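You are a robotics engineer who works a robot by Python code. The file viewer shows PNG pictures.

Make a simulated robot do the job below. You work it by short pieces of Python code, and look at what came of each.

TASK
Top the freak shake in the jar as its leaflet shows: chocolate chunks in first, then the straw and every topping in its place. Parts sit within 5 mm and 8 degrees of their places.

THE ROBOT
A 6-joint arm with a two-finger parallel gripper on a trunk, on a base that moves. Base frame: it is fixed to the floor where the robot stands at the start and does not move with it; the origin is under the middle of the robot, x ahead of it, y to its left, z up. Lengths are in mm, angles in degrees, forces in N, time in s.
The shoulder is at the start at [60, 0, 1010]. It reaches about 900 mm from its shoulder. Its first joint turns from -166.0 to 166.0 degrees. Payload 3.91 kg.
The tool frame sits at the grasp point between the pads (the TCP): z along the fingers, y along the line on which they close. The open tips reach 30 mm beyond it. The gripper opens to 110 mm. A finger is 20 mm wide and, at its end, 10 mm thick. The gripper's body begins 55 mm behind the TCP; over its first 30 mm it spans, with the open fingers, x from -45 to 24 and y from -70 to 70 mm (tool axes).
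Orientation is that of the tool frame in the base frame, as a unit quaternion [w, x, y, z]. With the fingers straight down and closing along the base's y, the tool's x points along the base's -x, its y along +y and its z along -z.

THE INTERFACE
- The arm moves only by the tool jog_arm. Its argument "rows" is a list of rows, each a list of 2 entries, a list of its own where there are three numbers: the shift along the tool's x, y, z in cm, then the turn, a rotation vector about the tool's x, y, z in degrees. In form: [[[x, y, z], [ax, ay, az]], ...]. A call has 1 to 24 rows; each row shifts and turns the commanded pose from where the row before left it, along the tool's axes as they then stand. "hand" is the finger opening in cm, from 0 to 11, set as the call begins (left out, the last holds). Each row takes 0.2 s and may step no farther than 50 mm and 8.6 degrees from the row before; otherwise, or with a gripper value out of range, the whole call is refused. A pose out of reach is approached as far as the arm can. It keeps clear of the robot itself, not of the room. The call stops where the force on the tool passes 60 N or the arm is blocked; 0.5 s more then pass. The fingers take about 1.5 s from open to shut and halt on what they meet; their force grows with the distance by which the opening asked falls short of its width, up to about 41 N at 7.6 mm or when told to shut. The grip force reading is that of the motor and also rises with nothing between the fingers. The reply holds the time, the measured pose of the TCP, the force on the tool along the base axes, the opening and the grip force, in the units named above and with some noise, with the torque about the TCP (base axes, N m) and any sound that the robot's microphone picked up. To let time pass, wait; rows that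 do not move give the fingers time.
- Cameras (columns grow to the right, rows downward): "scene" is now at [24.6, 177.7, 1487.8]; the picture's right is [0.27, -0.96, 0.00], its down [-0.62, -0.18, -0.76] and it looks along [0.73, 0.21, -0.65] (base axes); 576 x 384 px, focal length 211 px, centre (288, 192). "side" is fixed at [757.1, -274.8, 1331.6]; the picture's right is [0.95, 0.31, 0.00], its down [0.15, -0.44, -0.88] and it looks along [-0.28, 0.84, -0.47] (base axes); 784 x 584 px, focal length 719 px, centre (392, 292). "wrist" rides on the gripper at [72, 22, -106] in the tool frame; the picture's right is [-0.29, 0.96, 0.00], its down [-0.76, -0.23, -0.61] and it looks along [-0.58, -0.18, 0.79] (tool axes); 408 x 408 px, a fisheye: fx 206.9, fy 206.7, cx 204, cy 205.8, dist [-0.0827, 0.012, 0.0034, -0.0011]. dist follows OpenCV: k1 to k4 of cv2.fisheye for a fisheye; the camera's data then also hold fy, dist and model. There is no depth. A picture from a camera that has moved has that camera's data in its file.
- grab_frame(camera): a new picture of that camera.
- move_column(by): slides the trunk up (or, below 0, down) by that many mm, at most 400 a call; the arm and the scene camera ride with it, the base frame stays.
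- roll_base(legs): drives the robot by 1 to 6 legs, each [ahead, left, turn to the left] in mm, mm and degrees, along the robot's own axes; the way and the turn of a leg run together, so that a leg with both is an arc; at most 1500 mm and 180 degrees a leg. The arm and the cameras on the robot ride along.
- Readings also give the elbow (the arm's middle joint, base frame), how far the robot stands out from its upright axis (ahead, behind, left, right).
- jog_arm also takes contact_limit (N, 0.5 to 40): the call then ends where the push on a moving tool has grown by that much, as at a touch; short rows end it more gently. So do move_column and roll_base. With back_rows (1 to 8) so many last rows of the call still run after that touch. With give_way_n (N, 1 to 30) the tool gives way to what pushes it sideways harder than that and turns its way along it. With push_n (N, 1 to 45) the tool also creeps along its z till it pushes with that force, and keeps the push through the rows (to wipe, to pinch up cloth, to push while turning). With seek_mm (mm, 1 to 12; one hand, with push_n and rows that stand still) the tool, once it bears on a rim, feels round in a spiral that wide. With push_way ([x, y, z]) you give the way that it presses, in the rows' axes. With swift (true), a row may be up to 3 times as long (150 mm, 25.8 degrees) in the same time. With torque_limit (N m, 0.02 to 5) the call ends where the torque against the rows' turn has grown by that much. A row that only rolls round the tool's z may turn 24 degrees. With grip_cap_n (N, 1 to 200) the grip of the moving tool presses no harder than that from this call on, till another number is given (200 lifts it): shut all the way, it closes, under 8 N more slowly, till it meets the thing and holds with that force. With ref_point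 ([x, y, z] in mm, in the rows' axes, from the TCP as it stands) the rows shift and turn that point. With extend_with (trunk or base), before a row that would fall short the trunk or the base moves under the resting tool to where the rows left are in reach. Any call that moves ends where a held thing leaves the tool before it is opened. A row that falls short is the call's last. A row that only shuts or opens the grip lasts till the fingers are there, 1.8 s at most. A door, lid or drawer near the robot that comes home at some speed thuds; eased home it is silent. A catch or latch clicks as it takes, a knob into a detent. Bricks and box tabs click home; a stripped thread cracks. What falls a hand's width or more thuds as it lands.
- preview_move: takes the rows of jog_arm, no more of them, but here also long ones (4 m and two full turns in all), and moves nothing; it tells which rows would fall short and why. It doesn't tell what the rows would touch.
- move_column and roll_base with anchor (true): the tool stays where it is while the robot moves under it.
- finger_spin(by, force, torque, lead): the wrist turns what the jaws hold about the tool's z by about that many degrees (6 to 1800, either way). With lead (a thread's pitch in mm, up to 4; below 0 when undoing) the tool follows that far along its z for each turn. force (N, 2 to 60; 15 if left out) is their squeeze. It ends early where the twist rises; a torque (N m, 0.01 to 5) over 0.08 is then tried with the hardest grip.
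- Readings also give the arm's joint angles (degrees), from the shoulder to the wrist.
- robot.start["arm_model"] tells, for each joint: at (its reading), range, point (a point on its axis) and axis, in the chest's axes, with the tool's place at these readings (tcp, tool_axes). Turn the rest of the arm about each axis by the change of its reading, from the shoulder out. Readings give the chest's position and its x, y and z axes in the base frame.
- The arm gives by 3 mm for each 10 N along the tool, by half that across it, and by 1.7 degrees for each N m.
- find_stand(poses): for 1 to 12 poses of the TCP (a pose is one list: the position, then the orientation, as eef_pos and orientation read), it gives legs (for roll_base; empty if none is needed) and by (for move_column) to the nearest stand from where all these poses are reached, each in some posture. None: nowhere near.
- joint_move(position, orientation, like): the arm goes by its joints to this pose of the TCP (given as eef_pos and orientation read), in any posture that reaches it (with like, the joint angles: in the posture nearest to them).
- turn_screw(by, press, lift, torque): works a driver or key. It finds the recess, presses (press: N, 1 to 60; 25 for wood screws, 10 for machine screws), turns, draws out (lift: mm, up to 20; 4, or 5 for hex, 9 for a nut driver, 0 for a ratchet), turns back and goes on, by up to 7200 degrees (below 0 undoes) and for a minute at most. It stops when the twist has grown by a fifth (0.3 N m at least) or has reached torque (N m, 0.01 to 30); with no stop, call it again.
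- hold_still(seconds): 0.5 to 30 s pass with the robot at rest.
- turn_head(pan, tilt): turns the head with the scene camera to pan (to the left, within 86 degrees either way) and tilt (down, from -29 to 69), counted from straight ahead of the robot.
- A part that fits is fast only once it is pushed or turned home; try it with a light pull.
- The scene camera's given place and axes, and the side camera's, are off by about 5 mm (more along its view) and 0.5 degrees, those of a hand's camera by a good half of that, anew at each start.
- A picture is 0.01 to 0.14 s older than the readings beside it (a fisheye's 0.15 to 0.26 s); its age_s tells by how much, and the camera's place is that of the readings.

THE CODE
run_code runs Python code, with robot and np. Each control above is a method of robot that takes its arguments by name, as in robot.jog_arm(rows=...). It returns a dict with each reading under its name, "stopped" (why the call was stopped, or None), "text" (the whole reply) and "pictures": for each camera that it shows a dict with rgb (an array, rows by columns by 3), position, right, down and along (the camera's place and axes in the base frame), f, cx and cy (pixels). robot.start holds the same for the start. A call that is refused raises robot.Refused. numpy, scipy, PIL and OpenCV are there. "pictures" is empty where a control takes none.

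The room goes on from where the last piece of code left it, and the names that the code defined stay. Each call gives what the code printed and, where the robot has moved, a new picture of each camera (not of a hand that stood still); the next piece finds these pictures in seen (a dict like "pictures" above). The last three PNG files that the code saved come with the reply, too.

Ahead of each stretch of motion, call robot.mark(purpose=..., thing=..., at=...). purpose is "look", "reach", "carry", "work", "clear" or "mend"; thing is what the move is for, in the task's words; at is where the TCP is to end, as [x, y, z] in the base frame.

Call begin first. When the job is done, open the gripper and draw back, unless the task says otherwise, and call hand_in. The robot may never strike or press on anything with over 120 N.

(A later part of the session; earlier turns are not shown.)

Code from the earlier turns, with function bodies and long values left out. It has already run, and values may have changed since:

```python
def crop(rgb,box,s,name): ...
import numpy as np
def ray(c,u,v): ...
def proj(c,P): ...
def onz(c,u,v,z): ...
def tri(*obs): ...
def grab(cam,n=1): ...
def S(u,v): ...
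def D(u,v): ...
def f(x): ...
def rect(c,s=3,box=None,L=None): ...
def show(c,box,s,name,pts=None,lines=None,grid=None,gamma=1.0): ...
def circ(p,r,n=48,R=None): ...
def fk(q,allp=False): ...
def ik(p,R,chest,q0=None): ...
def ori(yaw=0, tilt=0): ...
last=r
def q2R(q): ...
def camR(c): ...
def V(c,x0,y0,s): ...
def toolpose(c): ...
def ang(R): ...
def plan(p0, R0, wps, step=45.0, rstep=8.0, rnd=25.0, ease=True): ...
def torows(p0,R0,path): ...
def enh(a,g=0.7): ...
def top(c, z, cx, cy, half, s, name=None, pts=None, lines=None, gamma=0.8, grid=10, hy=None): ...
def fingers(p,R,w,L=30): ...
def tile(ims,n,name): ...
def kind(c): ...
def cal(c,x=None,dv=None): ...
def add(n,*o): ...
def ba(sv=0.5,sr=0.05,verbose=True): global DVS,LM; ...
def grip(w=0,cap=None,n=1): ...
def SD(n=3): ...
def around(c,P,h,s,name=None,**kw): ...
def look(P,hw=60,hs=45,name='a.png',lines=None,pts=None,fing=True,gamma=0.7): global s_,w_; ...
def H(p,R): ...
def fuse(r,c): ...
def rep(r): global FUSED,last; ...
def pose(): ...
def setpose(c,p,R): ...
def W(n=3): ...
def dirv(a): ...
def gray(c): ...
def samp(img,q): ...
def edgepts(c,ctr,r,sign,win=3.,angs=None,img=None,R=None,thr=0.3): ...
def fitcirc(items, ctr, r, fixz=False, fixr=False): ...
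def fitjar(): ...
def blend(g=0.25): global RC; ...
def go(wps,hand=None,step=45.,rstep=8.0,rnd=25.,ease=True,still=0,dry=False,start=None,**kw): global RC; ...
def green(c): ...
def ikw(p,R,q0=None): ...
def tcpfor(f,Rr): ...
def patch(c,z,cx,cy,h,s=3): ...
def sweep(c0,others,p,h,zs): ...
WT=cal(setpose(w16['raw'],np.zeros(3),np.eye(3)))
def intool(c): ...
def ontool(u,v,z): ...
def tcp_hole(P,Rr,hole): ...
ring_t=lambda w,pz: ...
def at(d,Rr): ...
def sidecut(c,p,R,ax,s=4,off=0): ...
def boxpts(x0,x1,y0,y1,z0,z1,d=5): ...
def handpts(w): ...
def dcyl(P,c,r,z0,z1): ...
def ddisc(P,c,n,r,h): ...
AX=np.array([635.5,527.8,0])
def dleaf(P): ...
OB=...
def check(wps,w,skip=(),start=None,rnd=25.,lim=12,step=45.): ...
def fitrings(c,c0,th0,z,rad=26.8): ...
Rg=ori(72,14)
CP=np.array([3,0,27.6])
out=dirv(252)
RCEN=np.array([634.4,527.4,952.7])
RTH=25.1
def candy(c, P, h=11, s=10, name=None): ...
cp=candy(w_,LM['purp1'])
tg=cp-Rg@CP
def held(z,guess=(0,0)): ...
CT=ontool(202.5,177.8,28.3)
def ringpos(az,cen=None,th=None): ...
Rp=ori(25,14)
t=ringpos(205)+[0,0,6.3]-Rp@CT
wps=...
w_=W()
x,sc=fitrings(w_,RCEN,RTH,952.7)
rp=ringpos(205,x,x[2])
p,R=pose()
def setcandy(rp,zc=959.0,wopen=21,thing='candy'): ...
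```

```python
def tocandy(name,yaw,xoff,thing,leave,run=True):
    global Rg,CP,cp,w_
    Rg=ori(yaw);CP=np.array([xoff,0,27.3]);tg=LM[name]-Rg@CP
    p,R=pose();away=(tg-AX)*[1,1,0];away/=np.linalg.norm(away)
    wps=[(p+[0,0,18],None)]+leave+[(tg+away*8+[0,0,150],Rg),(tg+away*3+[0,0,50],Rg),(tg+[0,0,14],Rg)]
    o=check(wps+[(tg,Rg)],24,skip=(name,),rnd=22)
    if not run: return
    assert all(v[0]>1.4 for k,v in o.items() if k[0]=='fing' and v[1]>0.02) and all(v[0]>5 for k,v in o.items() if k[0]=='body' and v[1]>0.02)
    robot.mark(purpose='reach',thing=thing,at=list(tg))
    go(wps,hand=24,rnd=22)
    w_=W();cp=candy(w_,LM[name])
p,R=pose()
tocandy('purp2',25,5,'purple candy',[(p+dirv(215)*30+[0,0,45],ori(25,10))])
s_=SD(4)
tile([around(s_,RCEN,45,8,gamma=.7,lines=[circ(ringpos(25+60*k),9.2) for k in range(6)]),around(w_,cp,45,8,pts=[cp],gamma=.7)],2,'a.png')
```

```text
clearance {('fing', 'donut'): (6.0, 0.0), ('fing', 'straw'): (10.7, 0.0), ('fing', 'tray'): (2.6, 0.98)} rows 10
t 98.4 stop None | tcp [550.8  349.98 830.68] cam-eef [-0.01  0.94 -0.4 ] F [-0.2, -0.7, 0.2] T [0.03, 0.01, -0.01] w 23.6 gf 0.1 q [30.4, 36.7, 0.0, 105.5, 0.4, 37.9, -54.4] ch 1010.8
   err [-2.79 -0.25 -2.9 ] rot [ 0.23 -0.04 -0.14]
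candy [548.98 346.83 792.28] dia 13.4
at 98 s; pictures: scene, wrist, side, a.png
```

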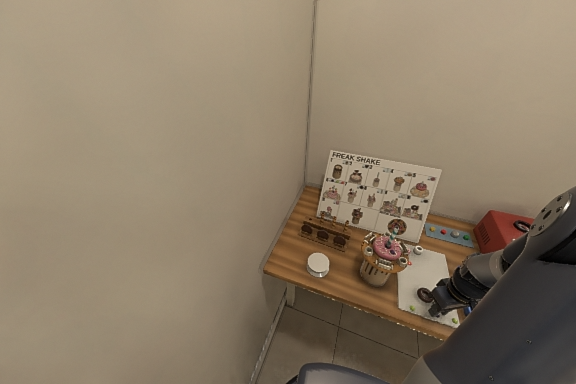

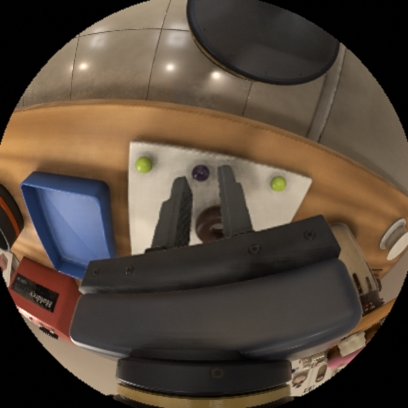

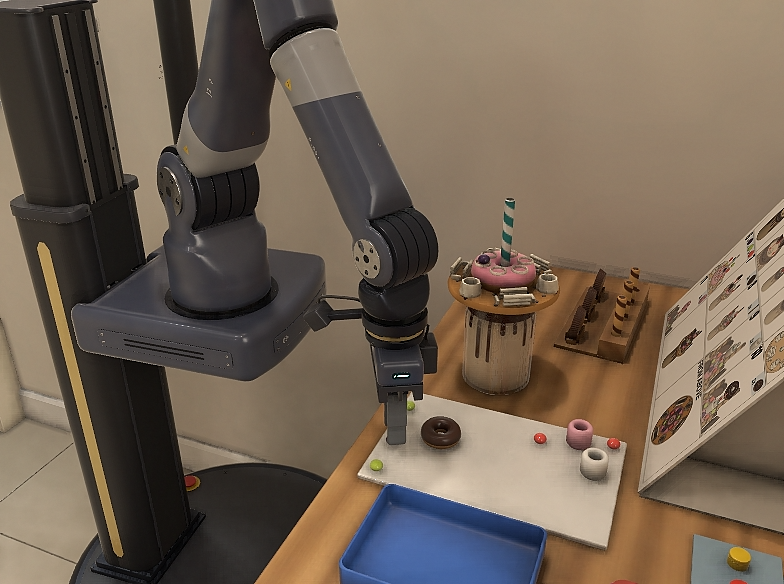

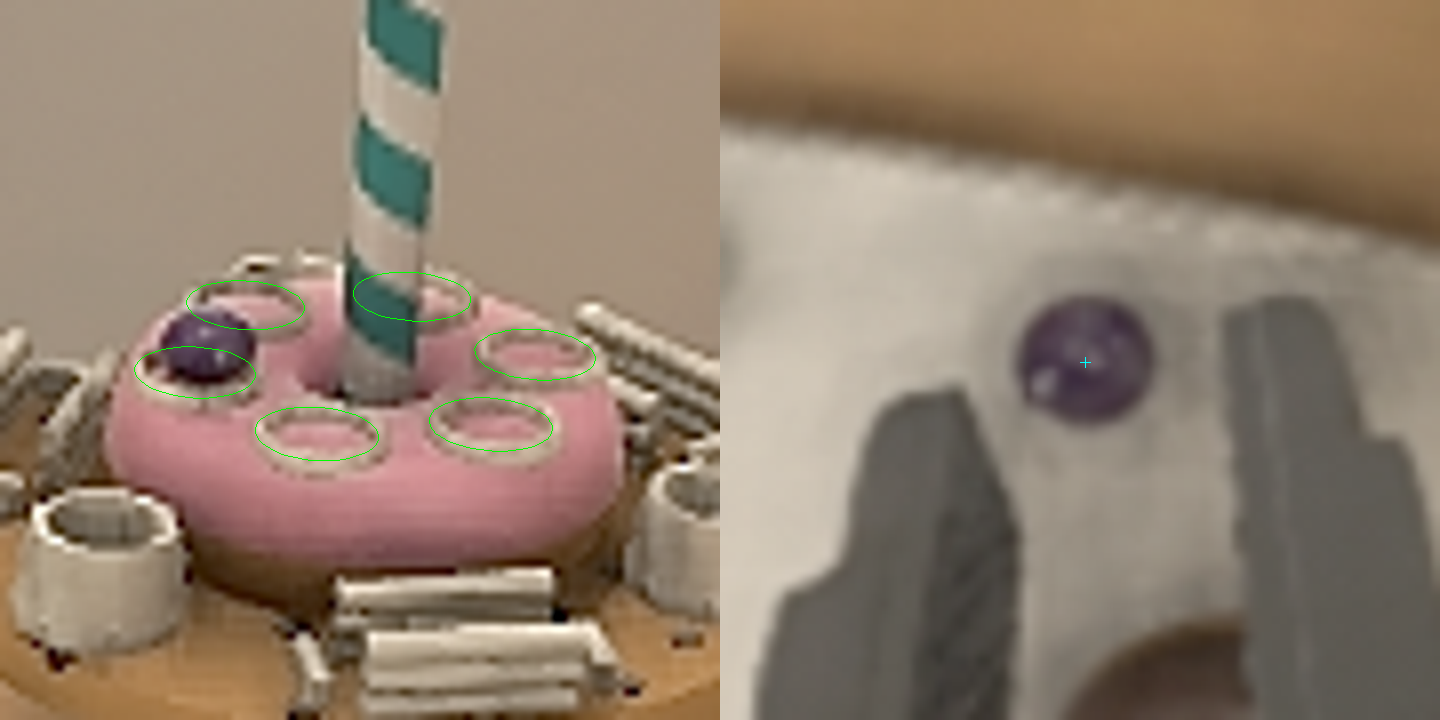

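```python
def candyinhand(c,guess):
    # centre of the held candy, from the outline not hidden by the fingers
    a=c['rgb'].astype(np.float32);ch=a/(a.sum(2,keepdims=True)+1);q=proj(WT,guess)[0]
    u0,v0=int(round(q[0])),int(round(q[1]));fg=np.median(ch[v0-2:v0+3,u0-2:u0+3].reshape(-1,3),0)
    d=np.linalg.norm(ch-fg,axis=2)
    col=lambda du: [samp(d,np.array([[[q[0]+du,q[1]+t] for t in np.arange(-14,14.01,.1)]]))[0]]
    pr=np.mean([col(du)[0] for du in(-1,0,1)],0);mid=len(pr)//2
    lo=pr[:35].mean();hi=pr[-35:].mean();inn=np.median(pr[mid-30:mid+30])
    i=np.where(pr[:mid]>(lo+inn)/2)[0];j=np.where(pr[mid:]>(hi+inn)/2)[0]
    i=i[i<mid-45];j=j[j>45]
    v1=q[1]-14+i.max()*.1;v2=q[1]+j.min()*.1
    o=ontool(q[0],(v1+v2)/2,guess[2]);o[1]=0;print('in hand',o,'span',round(v2-v1,1));return o
def pickcandy(name,az,yaw,thing,via,lift=150):
    global CT,w_,rp,wg
    go([(cp-Rg@CP,Rg)],step=10)
    p,R=pose();g=R.T@(cp-p);g[1]=0
    r=grip(0,cap=8);print('expected',g)
    assert 12.5<r['grip_width']<15.5
    wg=W();CT=candyinhand(wg,g)
    OB.pop(name,None)
    Rp=ori(yaw);t=ringpos(az)+[0,0,6.8]-Rp@CT
    p,R=pose();away=(p-AX)*[1,1,0];away/=np.linalg.norm(away)
    wps=[(p+[0,0,25],None),(p+away*4+[0,0,lift],None)]+via(t)+[(t+dirv(az)*6+[0,0,30],Rp),(t+[0,0,12],Rp)]
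    o=check(wps+[(t,Rp)],14,rnd=22)
    assert all(v[0]>1.4 for k,v in o.items() if k[0]=='fing' and v[1]>0.02) and all(v[0]>5 for k,v in o.items() if k[0]=='body' and v[1]>0.02)
    robot.mark(purpose='carry',thing=thing,at=list(t))
    go(wps,rnd=22)
    w_=W();x,sc=fitrings(w_,RCEN,RTH,952.7);print(x,sc)
    rp=ringpos(az,x,x[2]);p,R=pose();print('candy',p+R@CT,'ring',rp,'prior',ringpos(az))
    look(rp,hw=60,hs=45,pts=[p+R@CT],lines=[circ(ringpos(25+60*k,x,x[2]),9.2) for k in range(6)])
pickcandy('purp2',25,25,'purple candy',lambda t:[([660,455,1025],ori(25)),([690,525,1030],ori(25))])
```

```text
t 99.1 stop None | tcp [554.24 349.12 822.21] cam-eef [-0.18 -0.27  1.36] F [0.2, 0.5, 0.0] T [0.03, -0.02, -0.02] w 23.6 gf 0.1 q [30.3, 38.4, 0.0, 104.7, 0.4, 36.9, -54.3] ch 1010.7
   err [0.73 0.17 2.63] rot [ 0.24 -0.02 -0.12]
t 100.1 stop None | tcp [554.64 348.81 821.41] cam-eef [1.45 0.04 0.71] F [0.6, 0.4, 0.9] T [0.06, 0.0, 0.03] w 13.7 gf 8.4 q [30.3, 38.5, 0.0, 104.7, 0.4, 36.8, -54.2] ch 1010.8
['mean force: [-0.25, -0.1, 0.08]']
expected [ 5.8   0.   29.91]
in hand [ 4.87  0.   29.91] span 16.0
clearance {('fing', 'tray'): (8.9, 0.0), ('fing', 'donut'): (6.4, 0.98), ('body', 'straw'): (11.4, 0.98)} rows 11
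t 102.8 stop None | tcp [ 663.74  541.02 1001.69] cam-eef [-1.87  0.41 -1.37] F [0.2, -0.5, -0.9] T [0.02, 0.02, 0.0] w 13.7 gf 8.4 q [0.3, 26.4, 0.0, 83.5, 0.2, 70.1, -24.0] ch 1010.7
   err [0.65 0.19 0.28] rot [ 0.23  0.03 -0.08]
[635.62 526.54  25.33] [0.03 0.13 0.15 0.11 0.14 0.09]
candy [659.31 539.09 971.77] ring [659.84 538.01 952.7 ] prior [658.67 538.77 952.7 ]
at 103 s; pictures: scene, wrist, side, a.png
```

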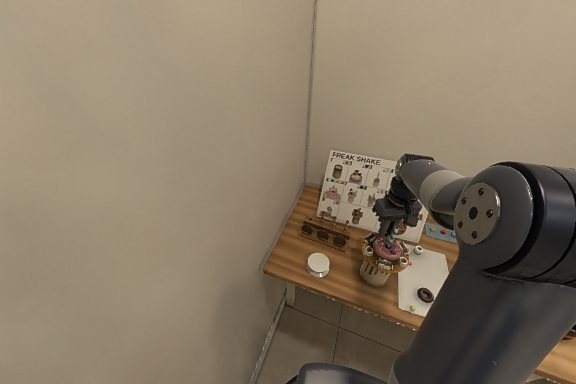

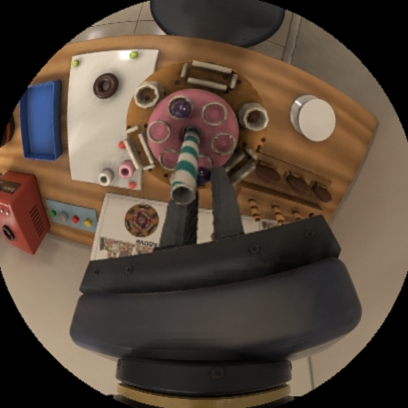

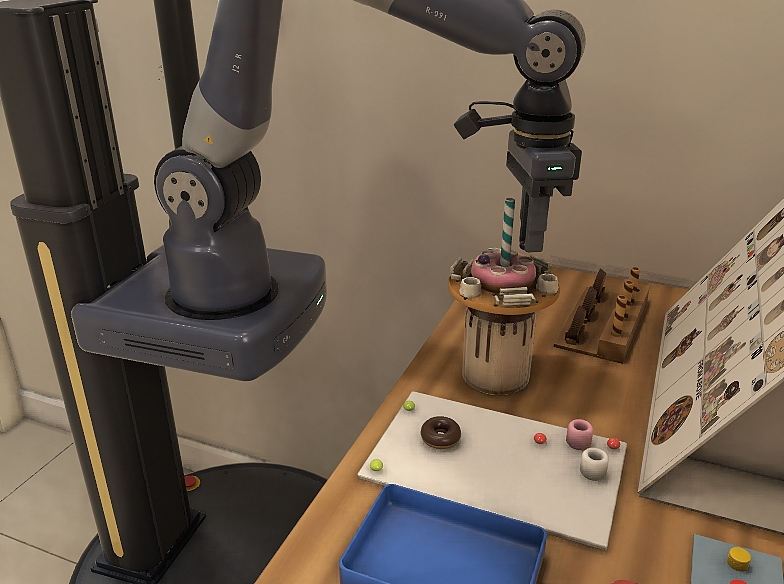

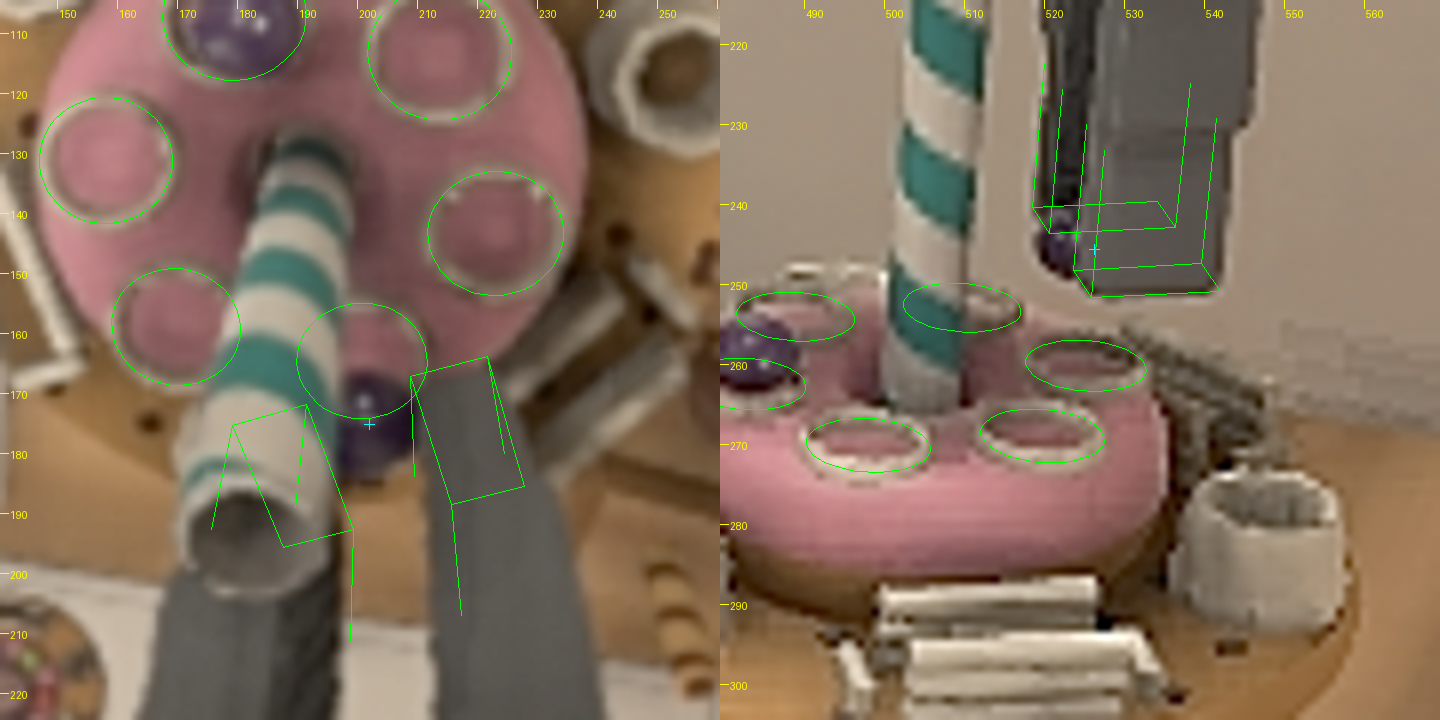

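```python
CT=ontool(201.8,175.0,29.2);CT[1]=0;print(CT)
setcandy(0.7*rp+0.3*ringpos(25),zc=958.3,thing='purple candy')
```

```text
[ 5.56  0.   29.2 ]
t 103.7 stop None | tcp [664.99 540.7  987.92] cam-eef [ 0.95 -0.65  1.4 ] F [0.0, -0.1, -1.2] T [0.0, -0.01, 0.03] w 13.7 gf 9.0 q [0.4, 27.6, 0.0, 84.4, 0.3, 68.0, -24.2] ch 1010.7
   err [0.44 0.24 0.41] rot [ 0.11  0.02 -0.14]
release at [659.92 538.45 958.72]
t 104.3 stop None | tcp [665.38 540.58 987.66] cam-eef [-0.42  1.27  0.54] F [-0.6, -0.2, 0.8] T [0.0, 0.0, -0.02] w 21.0 gf 0.1 q [0.4, 27.5, 0.0, 84.4, 0.2, 68.1, -24.2] ch 1010.7
['mean force: [0.25, -0.31, -0.06]']
at 104 s; pictures: scene, wrist, side, a.png
```

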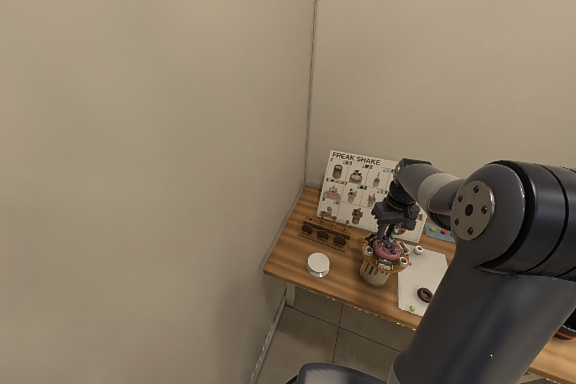

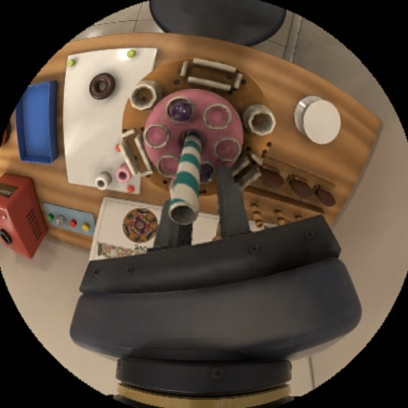

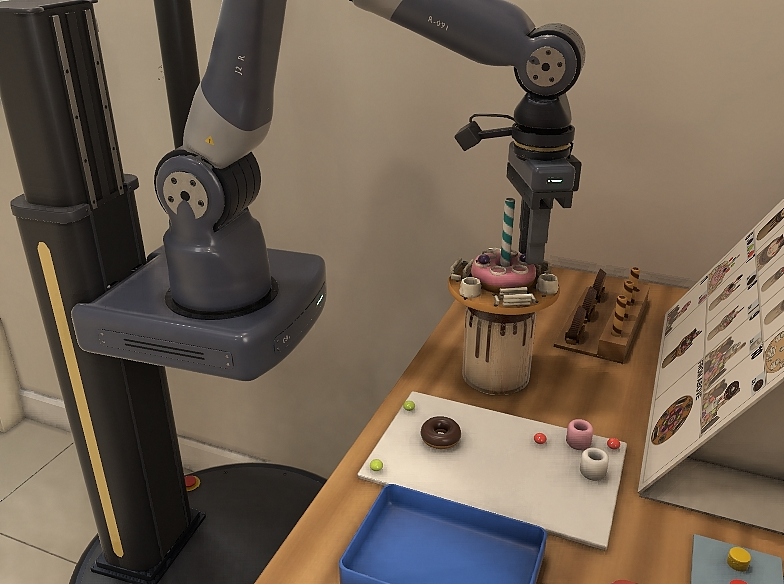

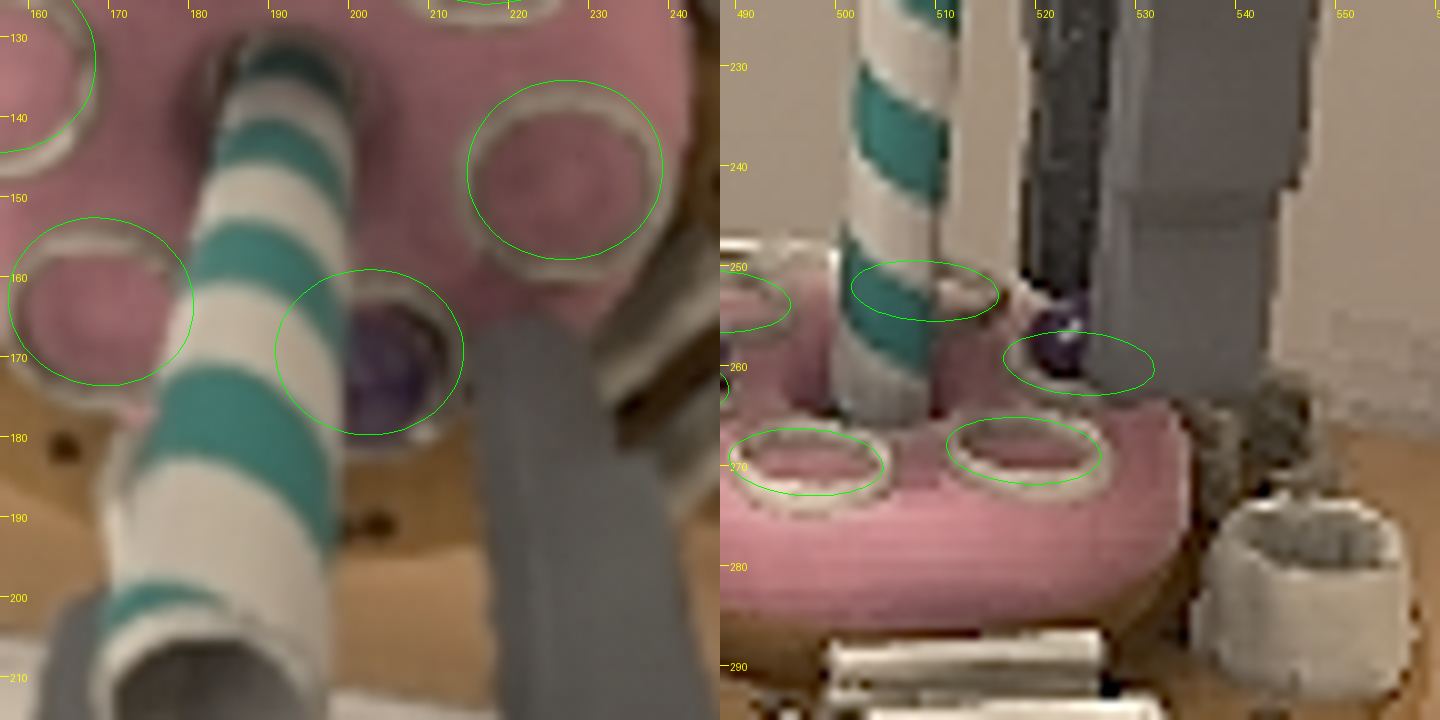

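```python
for k,az in(('c205',205),('c25',25)): OB[k]=(lambda q:lambda P:np.linalg.norm((P-q)*[1,1,7/5.5],axis=1)-7)(ringpos(az)+[0,0,3.5])
p,R=pose()
for yaw in(-35,-10,10):
    print(yaw);tocandy('green1',yaw,5,'green candy',[([690,530,1025],None),([655,455,1025],ori((25+yaw)/2))],run=False)
```

```text
-35
clearance {('fing', 'donut'): (8.4, 0.0), ('fing', 'c25'): (4.8, 0.0), ('body', 'lid'): (8.6, 0.99), ('fing', 'tray'): (2.8, 0.99)} rows 13
-10
clearance {('fing', 'donut'): (8.2, 0.0), ('fing', 'c25'): (4.8, 0.0), ('body', 'lid'): (2.7, 0.98), ('fing', 'tray'): (2.8, 0.98)} rows 11
10
clearance {('fing', 'donut'): (8.1, 0.0), ('fing', 'c25'): (4.7, 0.0), ('fing', 'tray'): (2.8, 0.98)} rows 11
at 104 s; pictures: none, as the robot has not moved
```

```python
RCEN=np.array([635.0,527.3,952.7])
tocandy('green1',12,-5,'green candy',[([690,530,1025],None),([655,455,1025],ori(18))])
s_=SD(4)
tile([around(s_,RCEN,45,8,gamma=.7,lines=[circ(ringpos(25+60*k),9.2) for k in range(6)]),around(w_,cp,45,8,pts=[cp],gamma=.7)],2,'a.png')
go([(cp-Rg@CP-[0,0,0.6],Rg)],step=10)
w_=W();c2_=candy(w_,cp);p,R=pose();print(R.T@(c2_-p))
look(cp,hw=36,hs=36,name='b.png')
```

```text
clearance {('fing', 'donut'): (8.2, 0.0), ('fing', 'c25'): (4.8, 0.0), ('fing', 'tray'): (2.8, 0.98)} rows 11
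t 107.0 stop None | tcp [542.93 414.93 832.76] cam-eef [ 1.44  0.43 -0.13] F [0.5, 0.3, 0.3] T [0.01, -0.02, 0.02] w 23.9 gf 0.1 q [21.5, 33.2, 0.0, 111.8, 0.1, 35.0, -32.5] ch 1010.8
   err [-1.02  0.34 -1.04] rot [0.1  0.05 0.09]
candy [548.25 416.3  792.5 ] dia 14.8
t 107.9 stop None | tcp [543.97 414.49 819.14] cam-eef [-0.78 -1.37 -0.19] F [-0.7, -0.3, 0.0] T [0.01, -0.03, -0.04] w 23.9 gf 0.0 q [21.6, 35.5, 0.0, 111.9, 0.2, 32.7, -32.6] ch 1010.7
   err [ 0.6  -0.78 -0.06] rot [0.05 0.   0.08]
candy [547.45 415.53 792.5 ] dia 14.3
[-3.62  0.27 26.64]
at 108 s; pictures: scene, wrist, side, a.png, b.png
```

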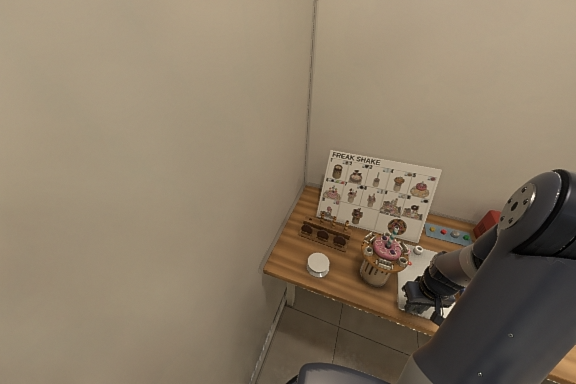

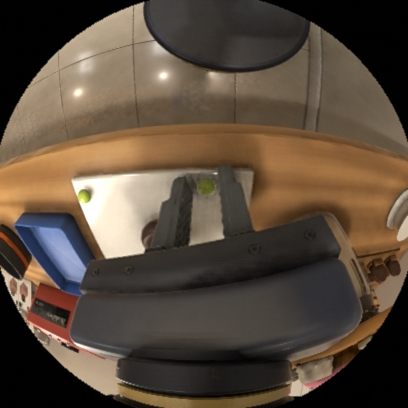

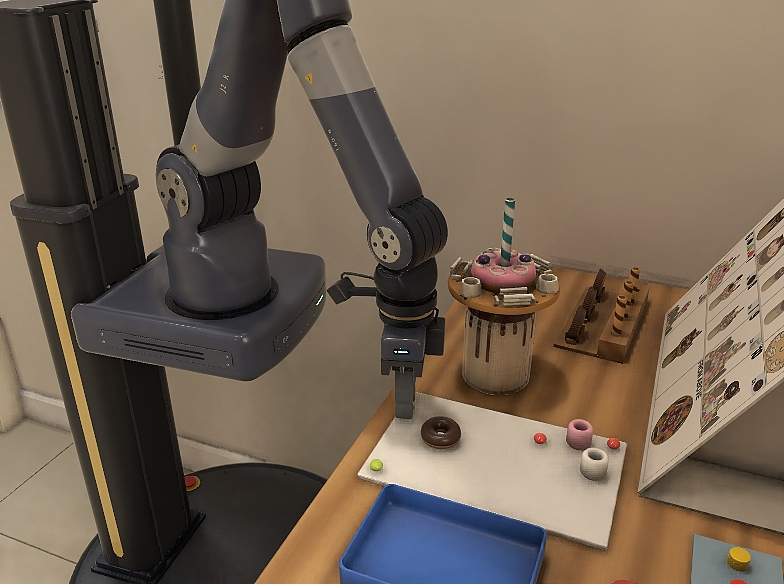

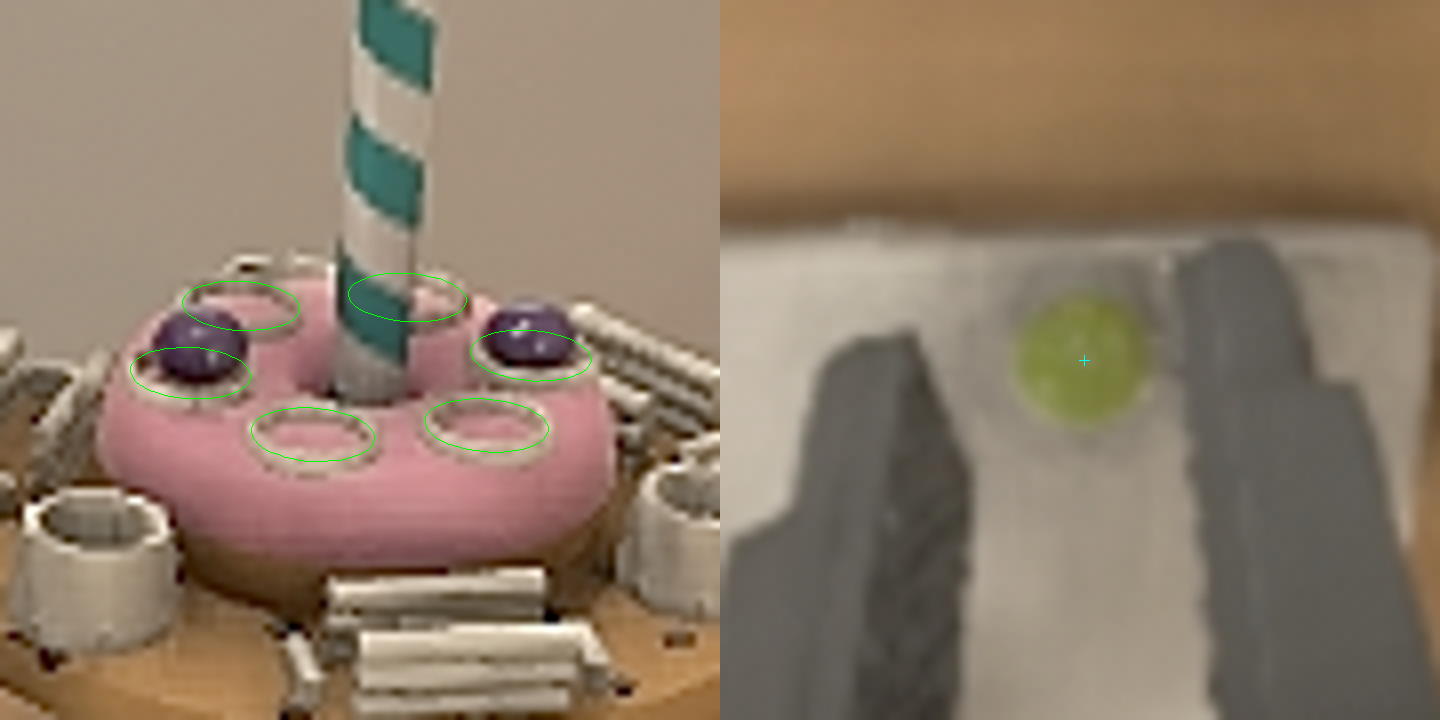

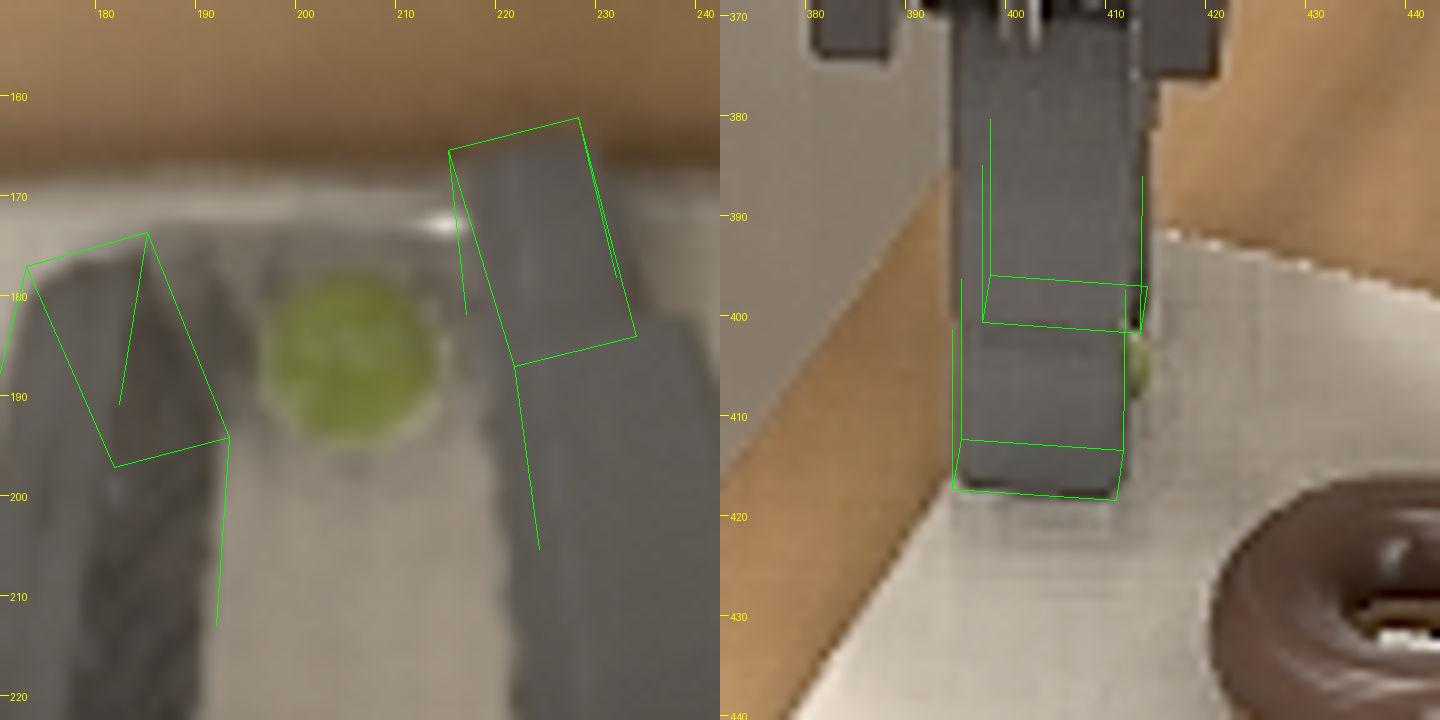

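```python
def carrycandy(name,az,yaw,thing,via,lift=150,zt=None):
    global CT,w_,rp,wg
    p,R=pose();g=R.T@(c2_-p);g[1]=0
    r=grip(0,cap=8);p,R=pose();g[2]=(g[2]+p[2]-792.5)/2 if zt is None else zt;print('expected',g)
    assert 12.5<r['grip_width']<15.5
    wg=W();CT=candyinhand(wg,g)
    OB.pop(name,None)
    Rp=ori(yaw);t=ringpos(az)+[0,0,7.3]-Rp@CT
    p,R=pose();away=(p-AX)*[1,1,0];away/=np.linalg.norm(away)
    wps=[(p+[0,0,25],None),(p+away*4+[0,0,lift],None)]+via(t)+[(t+dirv(az)*6+[0,0,30],Rp),(t+[0,0,12],Rp)]
    o=check(wps+[(t,Rp)],19,rnd=22)
    assert all(v[0]>0.5 for k,v in o.items() if k[0]=='fing' and v[1]>0.02) and all(v[0]>5 for k,v in o.items() if k[0]=='body' and v[1]>0.02)
    robot.mark(purpose='carry',thing=thing,at=list(t))
    go(wps,rnd=22)
    w_=W();x,sc=fitrings(w_,RCEN,RTH,952.7);print(x,sc)
    rp=ringpos(az,x,x[2]);p,R=pose();print('candy',p+R@CT,'ring',rp,'prior',ringpos(az))
    look(rp,hw=60,hs=45,pts=[p+R@CT],lines=[circ(ringpos(25+60*k,x,x[2]),9.2) for k in range(6)])
OB['c205']=lambda P:np.linalg.norm((P-np.array([612.2,517.5,956.3]))*[1,1,7/5.5],axis=1)-7
carrycandy('green1',145,-47,'green candy',lambda t:[([560,500,1025],ori(-20)),([580,555,1028],ori(-42))])
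```

```text
t 109.1 stop None | tcp [544.36 414.57 819.55] cam-eef [-0.81 -1.42 -0.18] F [1.6, 0.4, 1.1] T [0.01, -0.04, 0.0] w 14.0 gf 7.9 q [21.5, 35.5, 0.0, 111.8, 0.1, 32.9, -32.5] ch 1010.8
['mean force: [0.24, 0.06, 0.56]']
expected [-3.62  0.   26.84]
in hand [-4.02  0.   26.84] span 17.7
clearance {('fing', 'tray'): (6.8, 0.0), ('fing', 'c205'): (4.9, 0.99), ('fing', 'donut'): (3.8, 0.99), ('body', 'straw'): (8.8, 0.99)} rows 13
t 112.2 stop None | tcp [ 609.2   546.83 1000.35] cam-eef [1.35 0.77 0.5 ] F [-0.3, 0.7, -0.6] T [0.01, -0.02, -0.03] w 14.0 gf 8.1 q [-1.0, 19.0, 0.0, 93.9, -0.3, 67.2, 49.2] ch 1010.7
   err [-1.08  1.26  1.51] rot [-0.32  0.14  0.09]
[634.29 526.24  24.73] [ 0.11  0.07  0.06  0.    0.05 -0.  ]
candy [611.89 543.75 973.52] ring [612.41 541.71 952.7 ] prior [613.02 542.63 952.7 ]
at 112 s; pictures: scene, wrist, side, a.png
```

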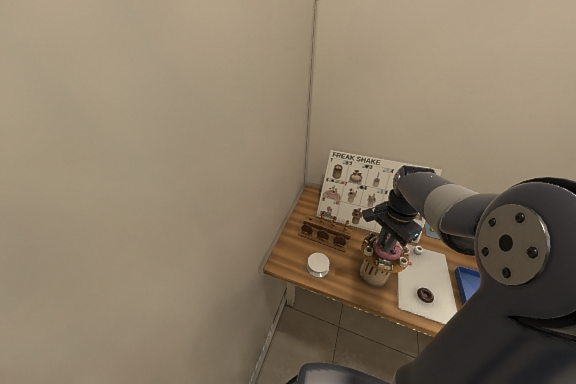

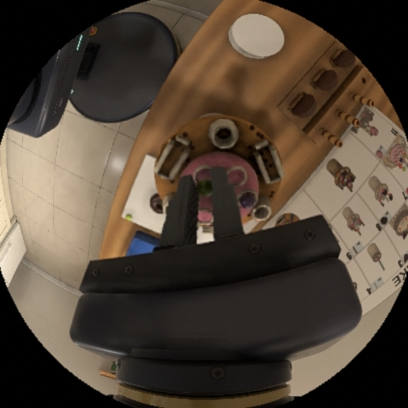

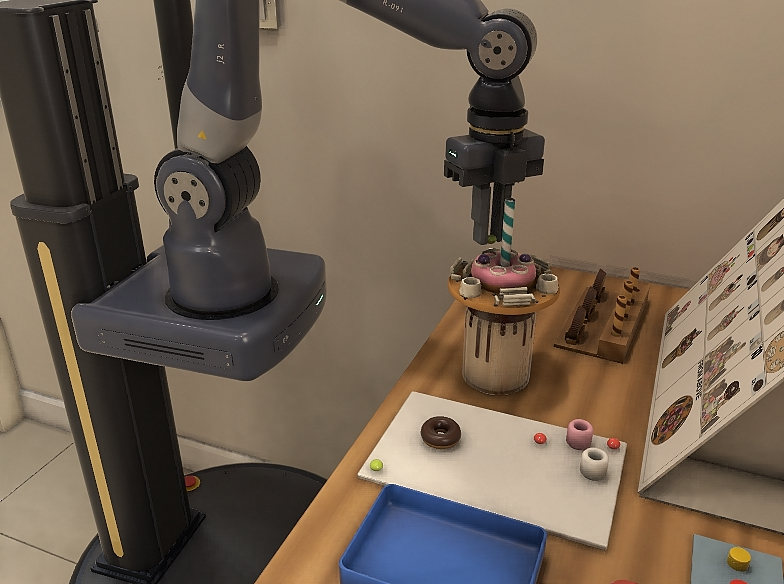

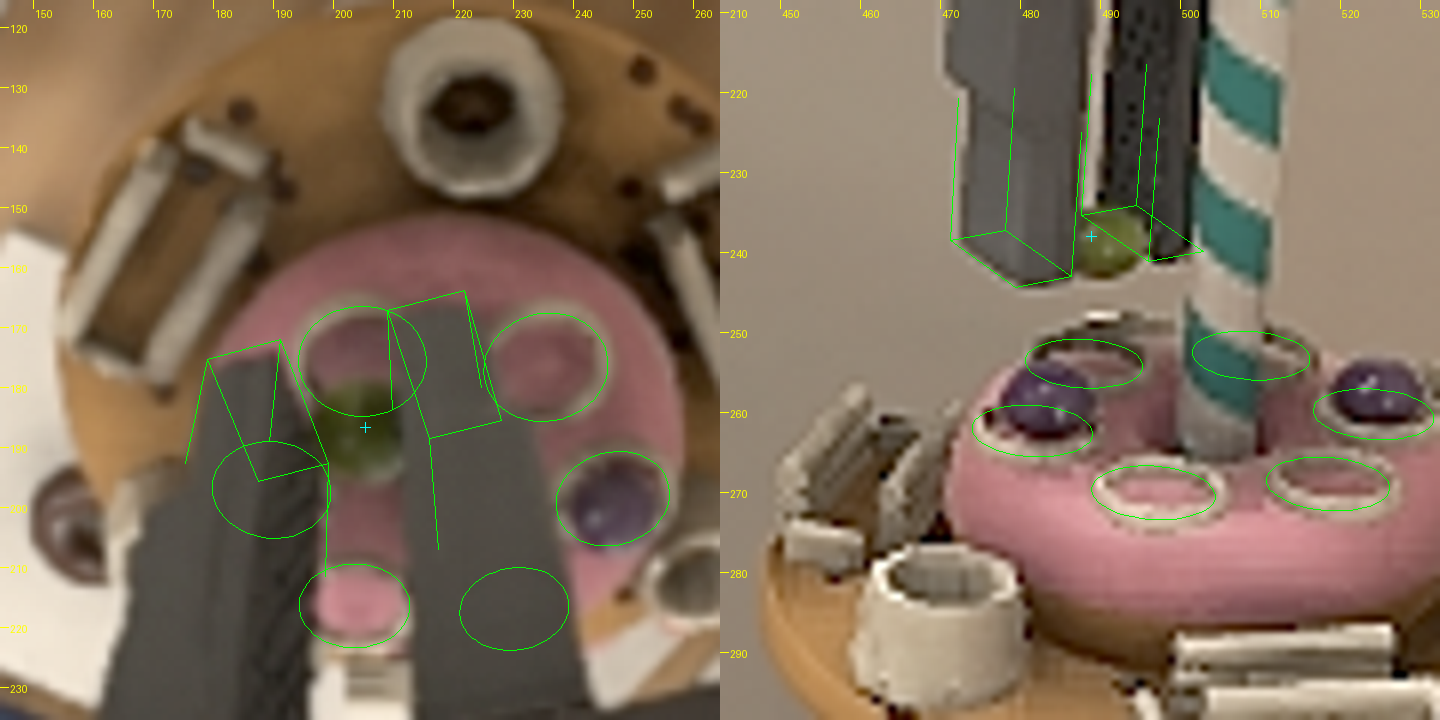

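```python
setcandy(0.6*rp+0.4*ringpos(145)+[-0.6,0,0],zc=959.5,wopen=19.5,thing='green candy')
```

```text
t 113.2 stop None | tcp [609.86 544.3  986.93] cam-eef [-0.8  -0.66 -0.23] F [-0.5, -0.4, 0.1] T [0.0, 0.01, 0.02] w 14.0 gf 8.1 q [-0.6, 20.0, 0.0, 95.3, -0.3, 64.7, 48.8] ch 1010.7
   err [ 0.49 -0.86  0.6 ] rot [-0.3   0.07  0.15]
release at [612.56 541.19 960.1 ]
t 113.5 stop None | tcp [610.35 544.69 986.54] cam-eef [-0.84 -0.7  -0.21] F [-0.4, 0.2, -0.2] T [0.01, -0.03, 0.02] w 19.9 gf 0.0 q [-0.7, 20.1, 0.0, 95.2, -0.4, 64.7, 48.9] ch 1010.7
['mean force: [0.18, 0.01, -0.3]']
at 114 s; pictures: scene, wrist, side, a.png
```

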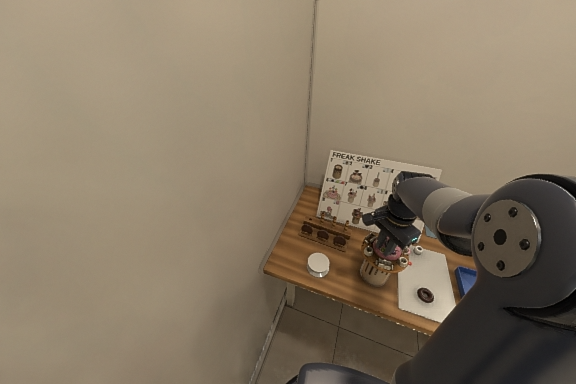

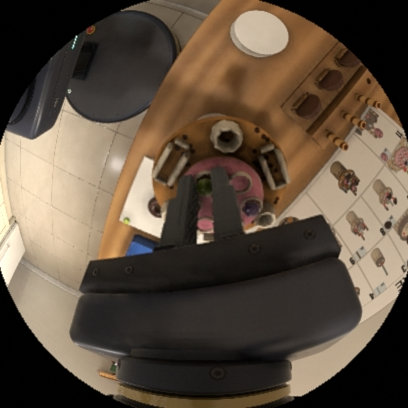

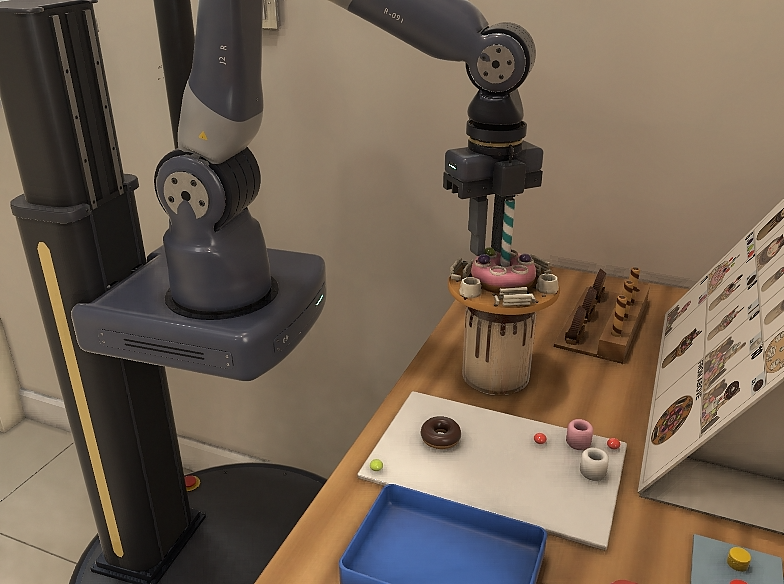

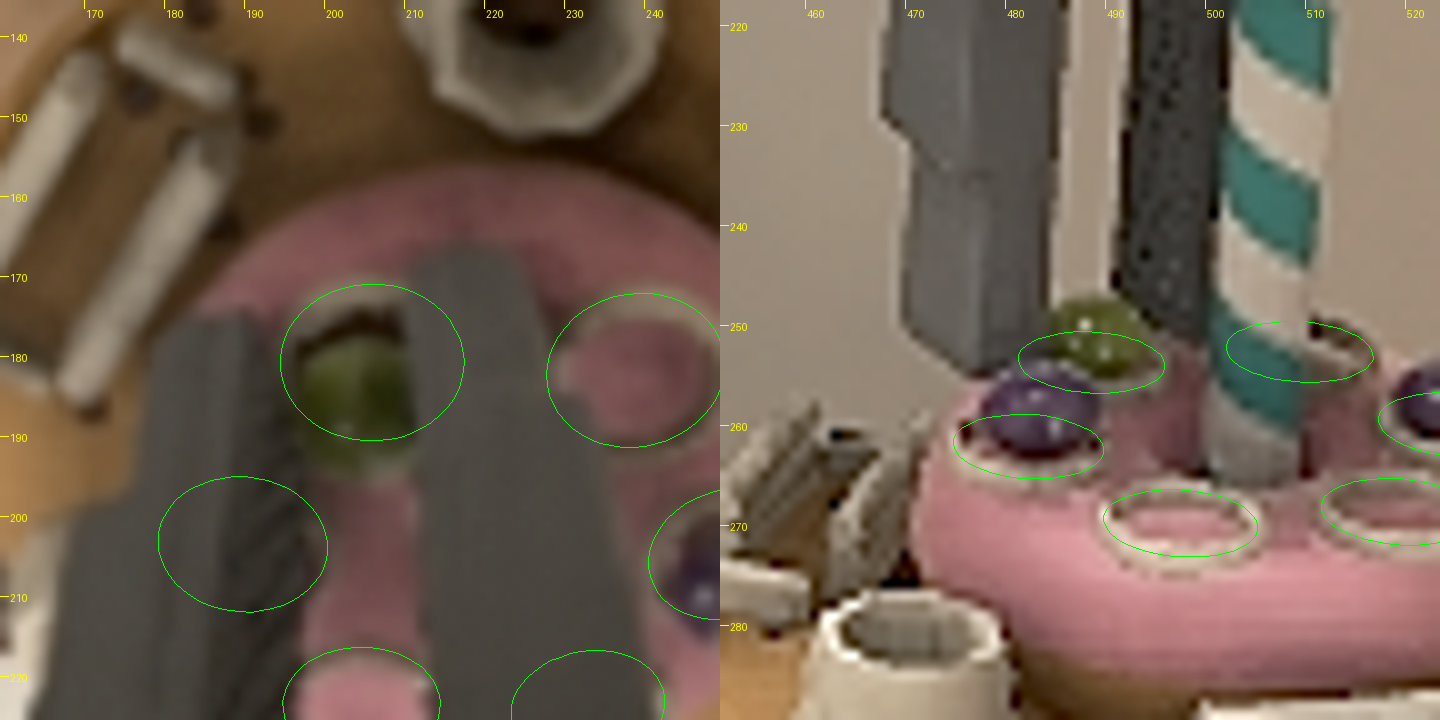

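```python
def cob(az): 
    q=ringpos(az)+[0,0,3.6];OB['c%d'%az]=lambda P:np.linalg.norm((P-q)*[1,1,7/5.5],axis=1)-7
cob(145)
def down():
    global w_,c2_
    go([(cp-Rg@CP-[0,0,0.5],Rg)],step=10)
    w_=W();c2_=candy(w_,cp);p,R=pose();print('candy in tool',R.T@(c2_-p))
    s_=SD(4);L=fingers(p,R,last['grip_width'],24)
    tile([around(s_,RCEN,40,8,gamma=.7,lines=[circ(ringpos(25+60*k),9.2) for k in range(6)]),around(w_,cp,40,8,pts=[c2_],gamma=.7,lines=L),around(s_,cp,40,8,gamma=.7,lines=L)],3,'a.png')
tocandy('green2',-47,5,'green candy',[([580,545,1028],None),([560,450,1015],None)])
down()
```

```text
clearance {('fing', 'donut'): (7.1, 0.0), ('fing', 'c205'): (6.0, 0.0), ('fing', 'c145'): (4.5, 0.0), ('fing', 'tray'): (2.7, 0.99)} rows 12
t 116.5 stop None | tcp [551.05 296.6  833.28] cam-eef [ 0.51  0.01 -0.41] F [0.3, 0.3, -0.8] T [0.0, 0.03, 0.0] w 24.0 gf 0.0 q [36.8, 39.0, 0.0, 100.0, -0.1, 40.8, 11.3] ch 1010.7
   err [ 0.92 -0.68 -0.46] rot [-0.16 -0.01  0.18]
candy [546.91 297.88 792.43] dia 14.8
t 117.3 stop None | tcp [550.28 294.82 819.47] cam-eef [ 0.93  0.08 -0.78] F [0.4, 0.4, 0.5] T [-0.02, 0.02, -0.01] w 24.0 gf 0.0 q [37.2, 41.1, 0.0, 100.0, -0.1, 38.9, 10.9] ch 1010.7
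   err [-0.04  0.6   0.23] rot [-0.14  0.01  0.18]
candy [545.94 300.01 792.43] dia 14.4
candy in tool [ 6.8   0.44 27.02]
at 117 s; pictures: scene, wrist, side, a.png
```

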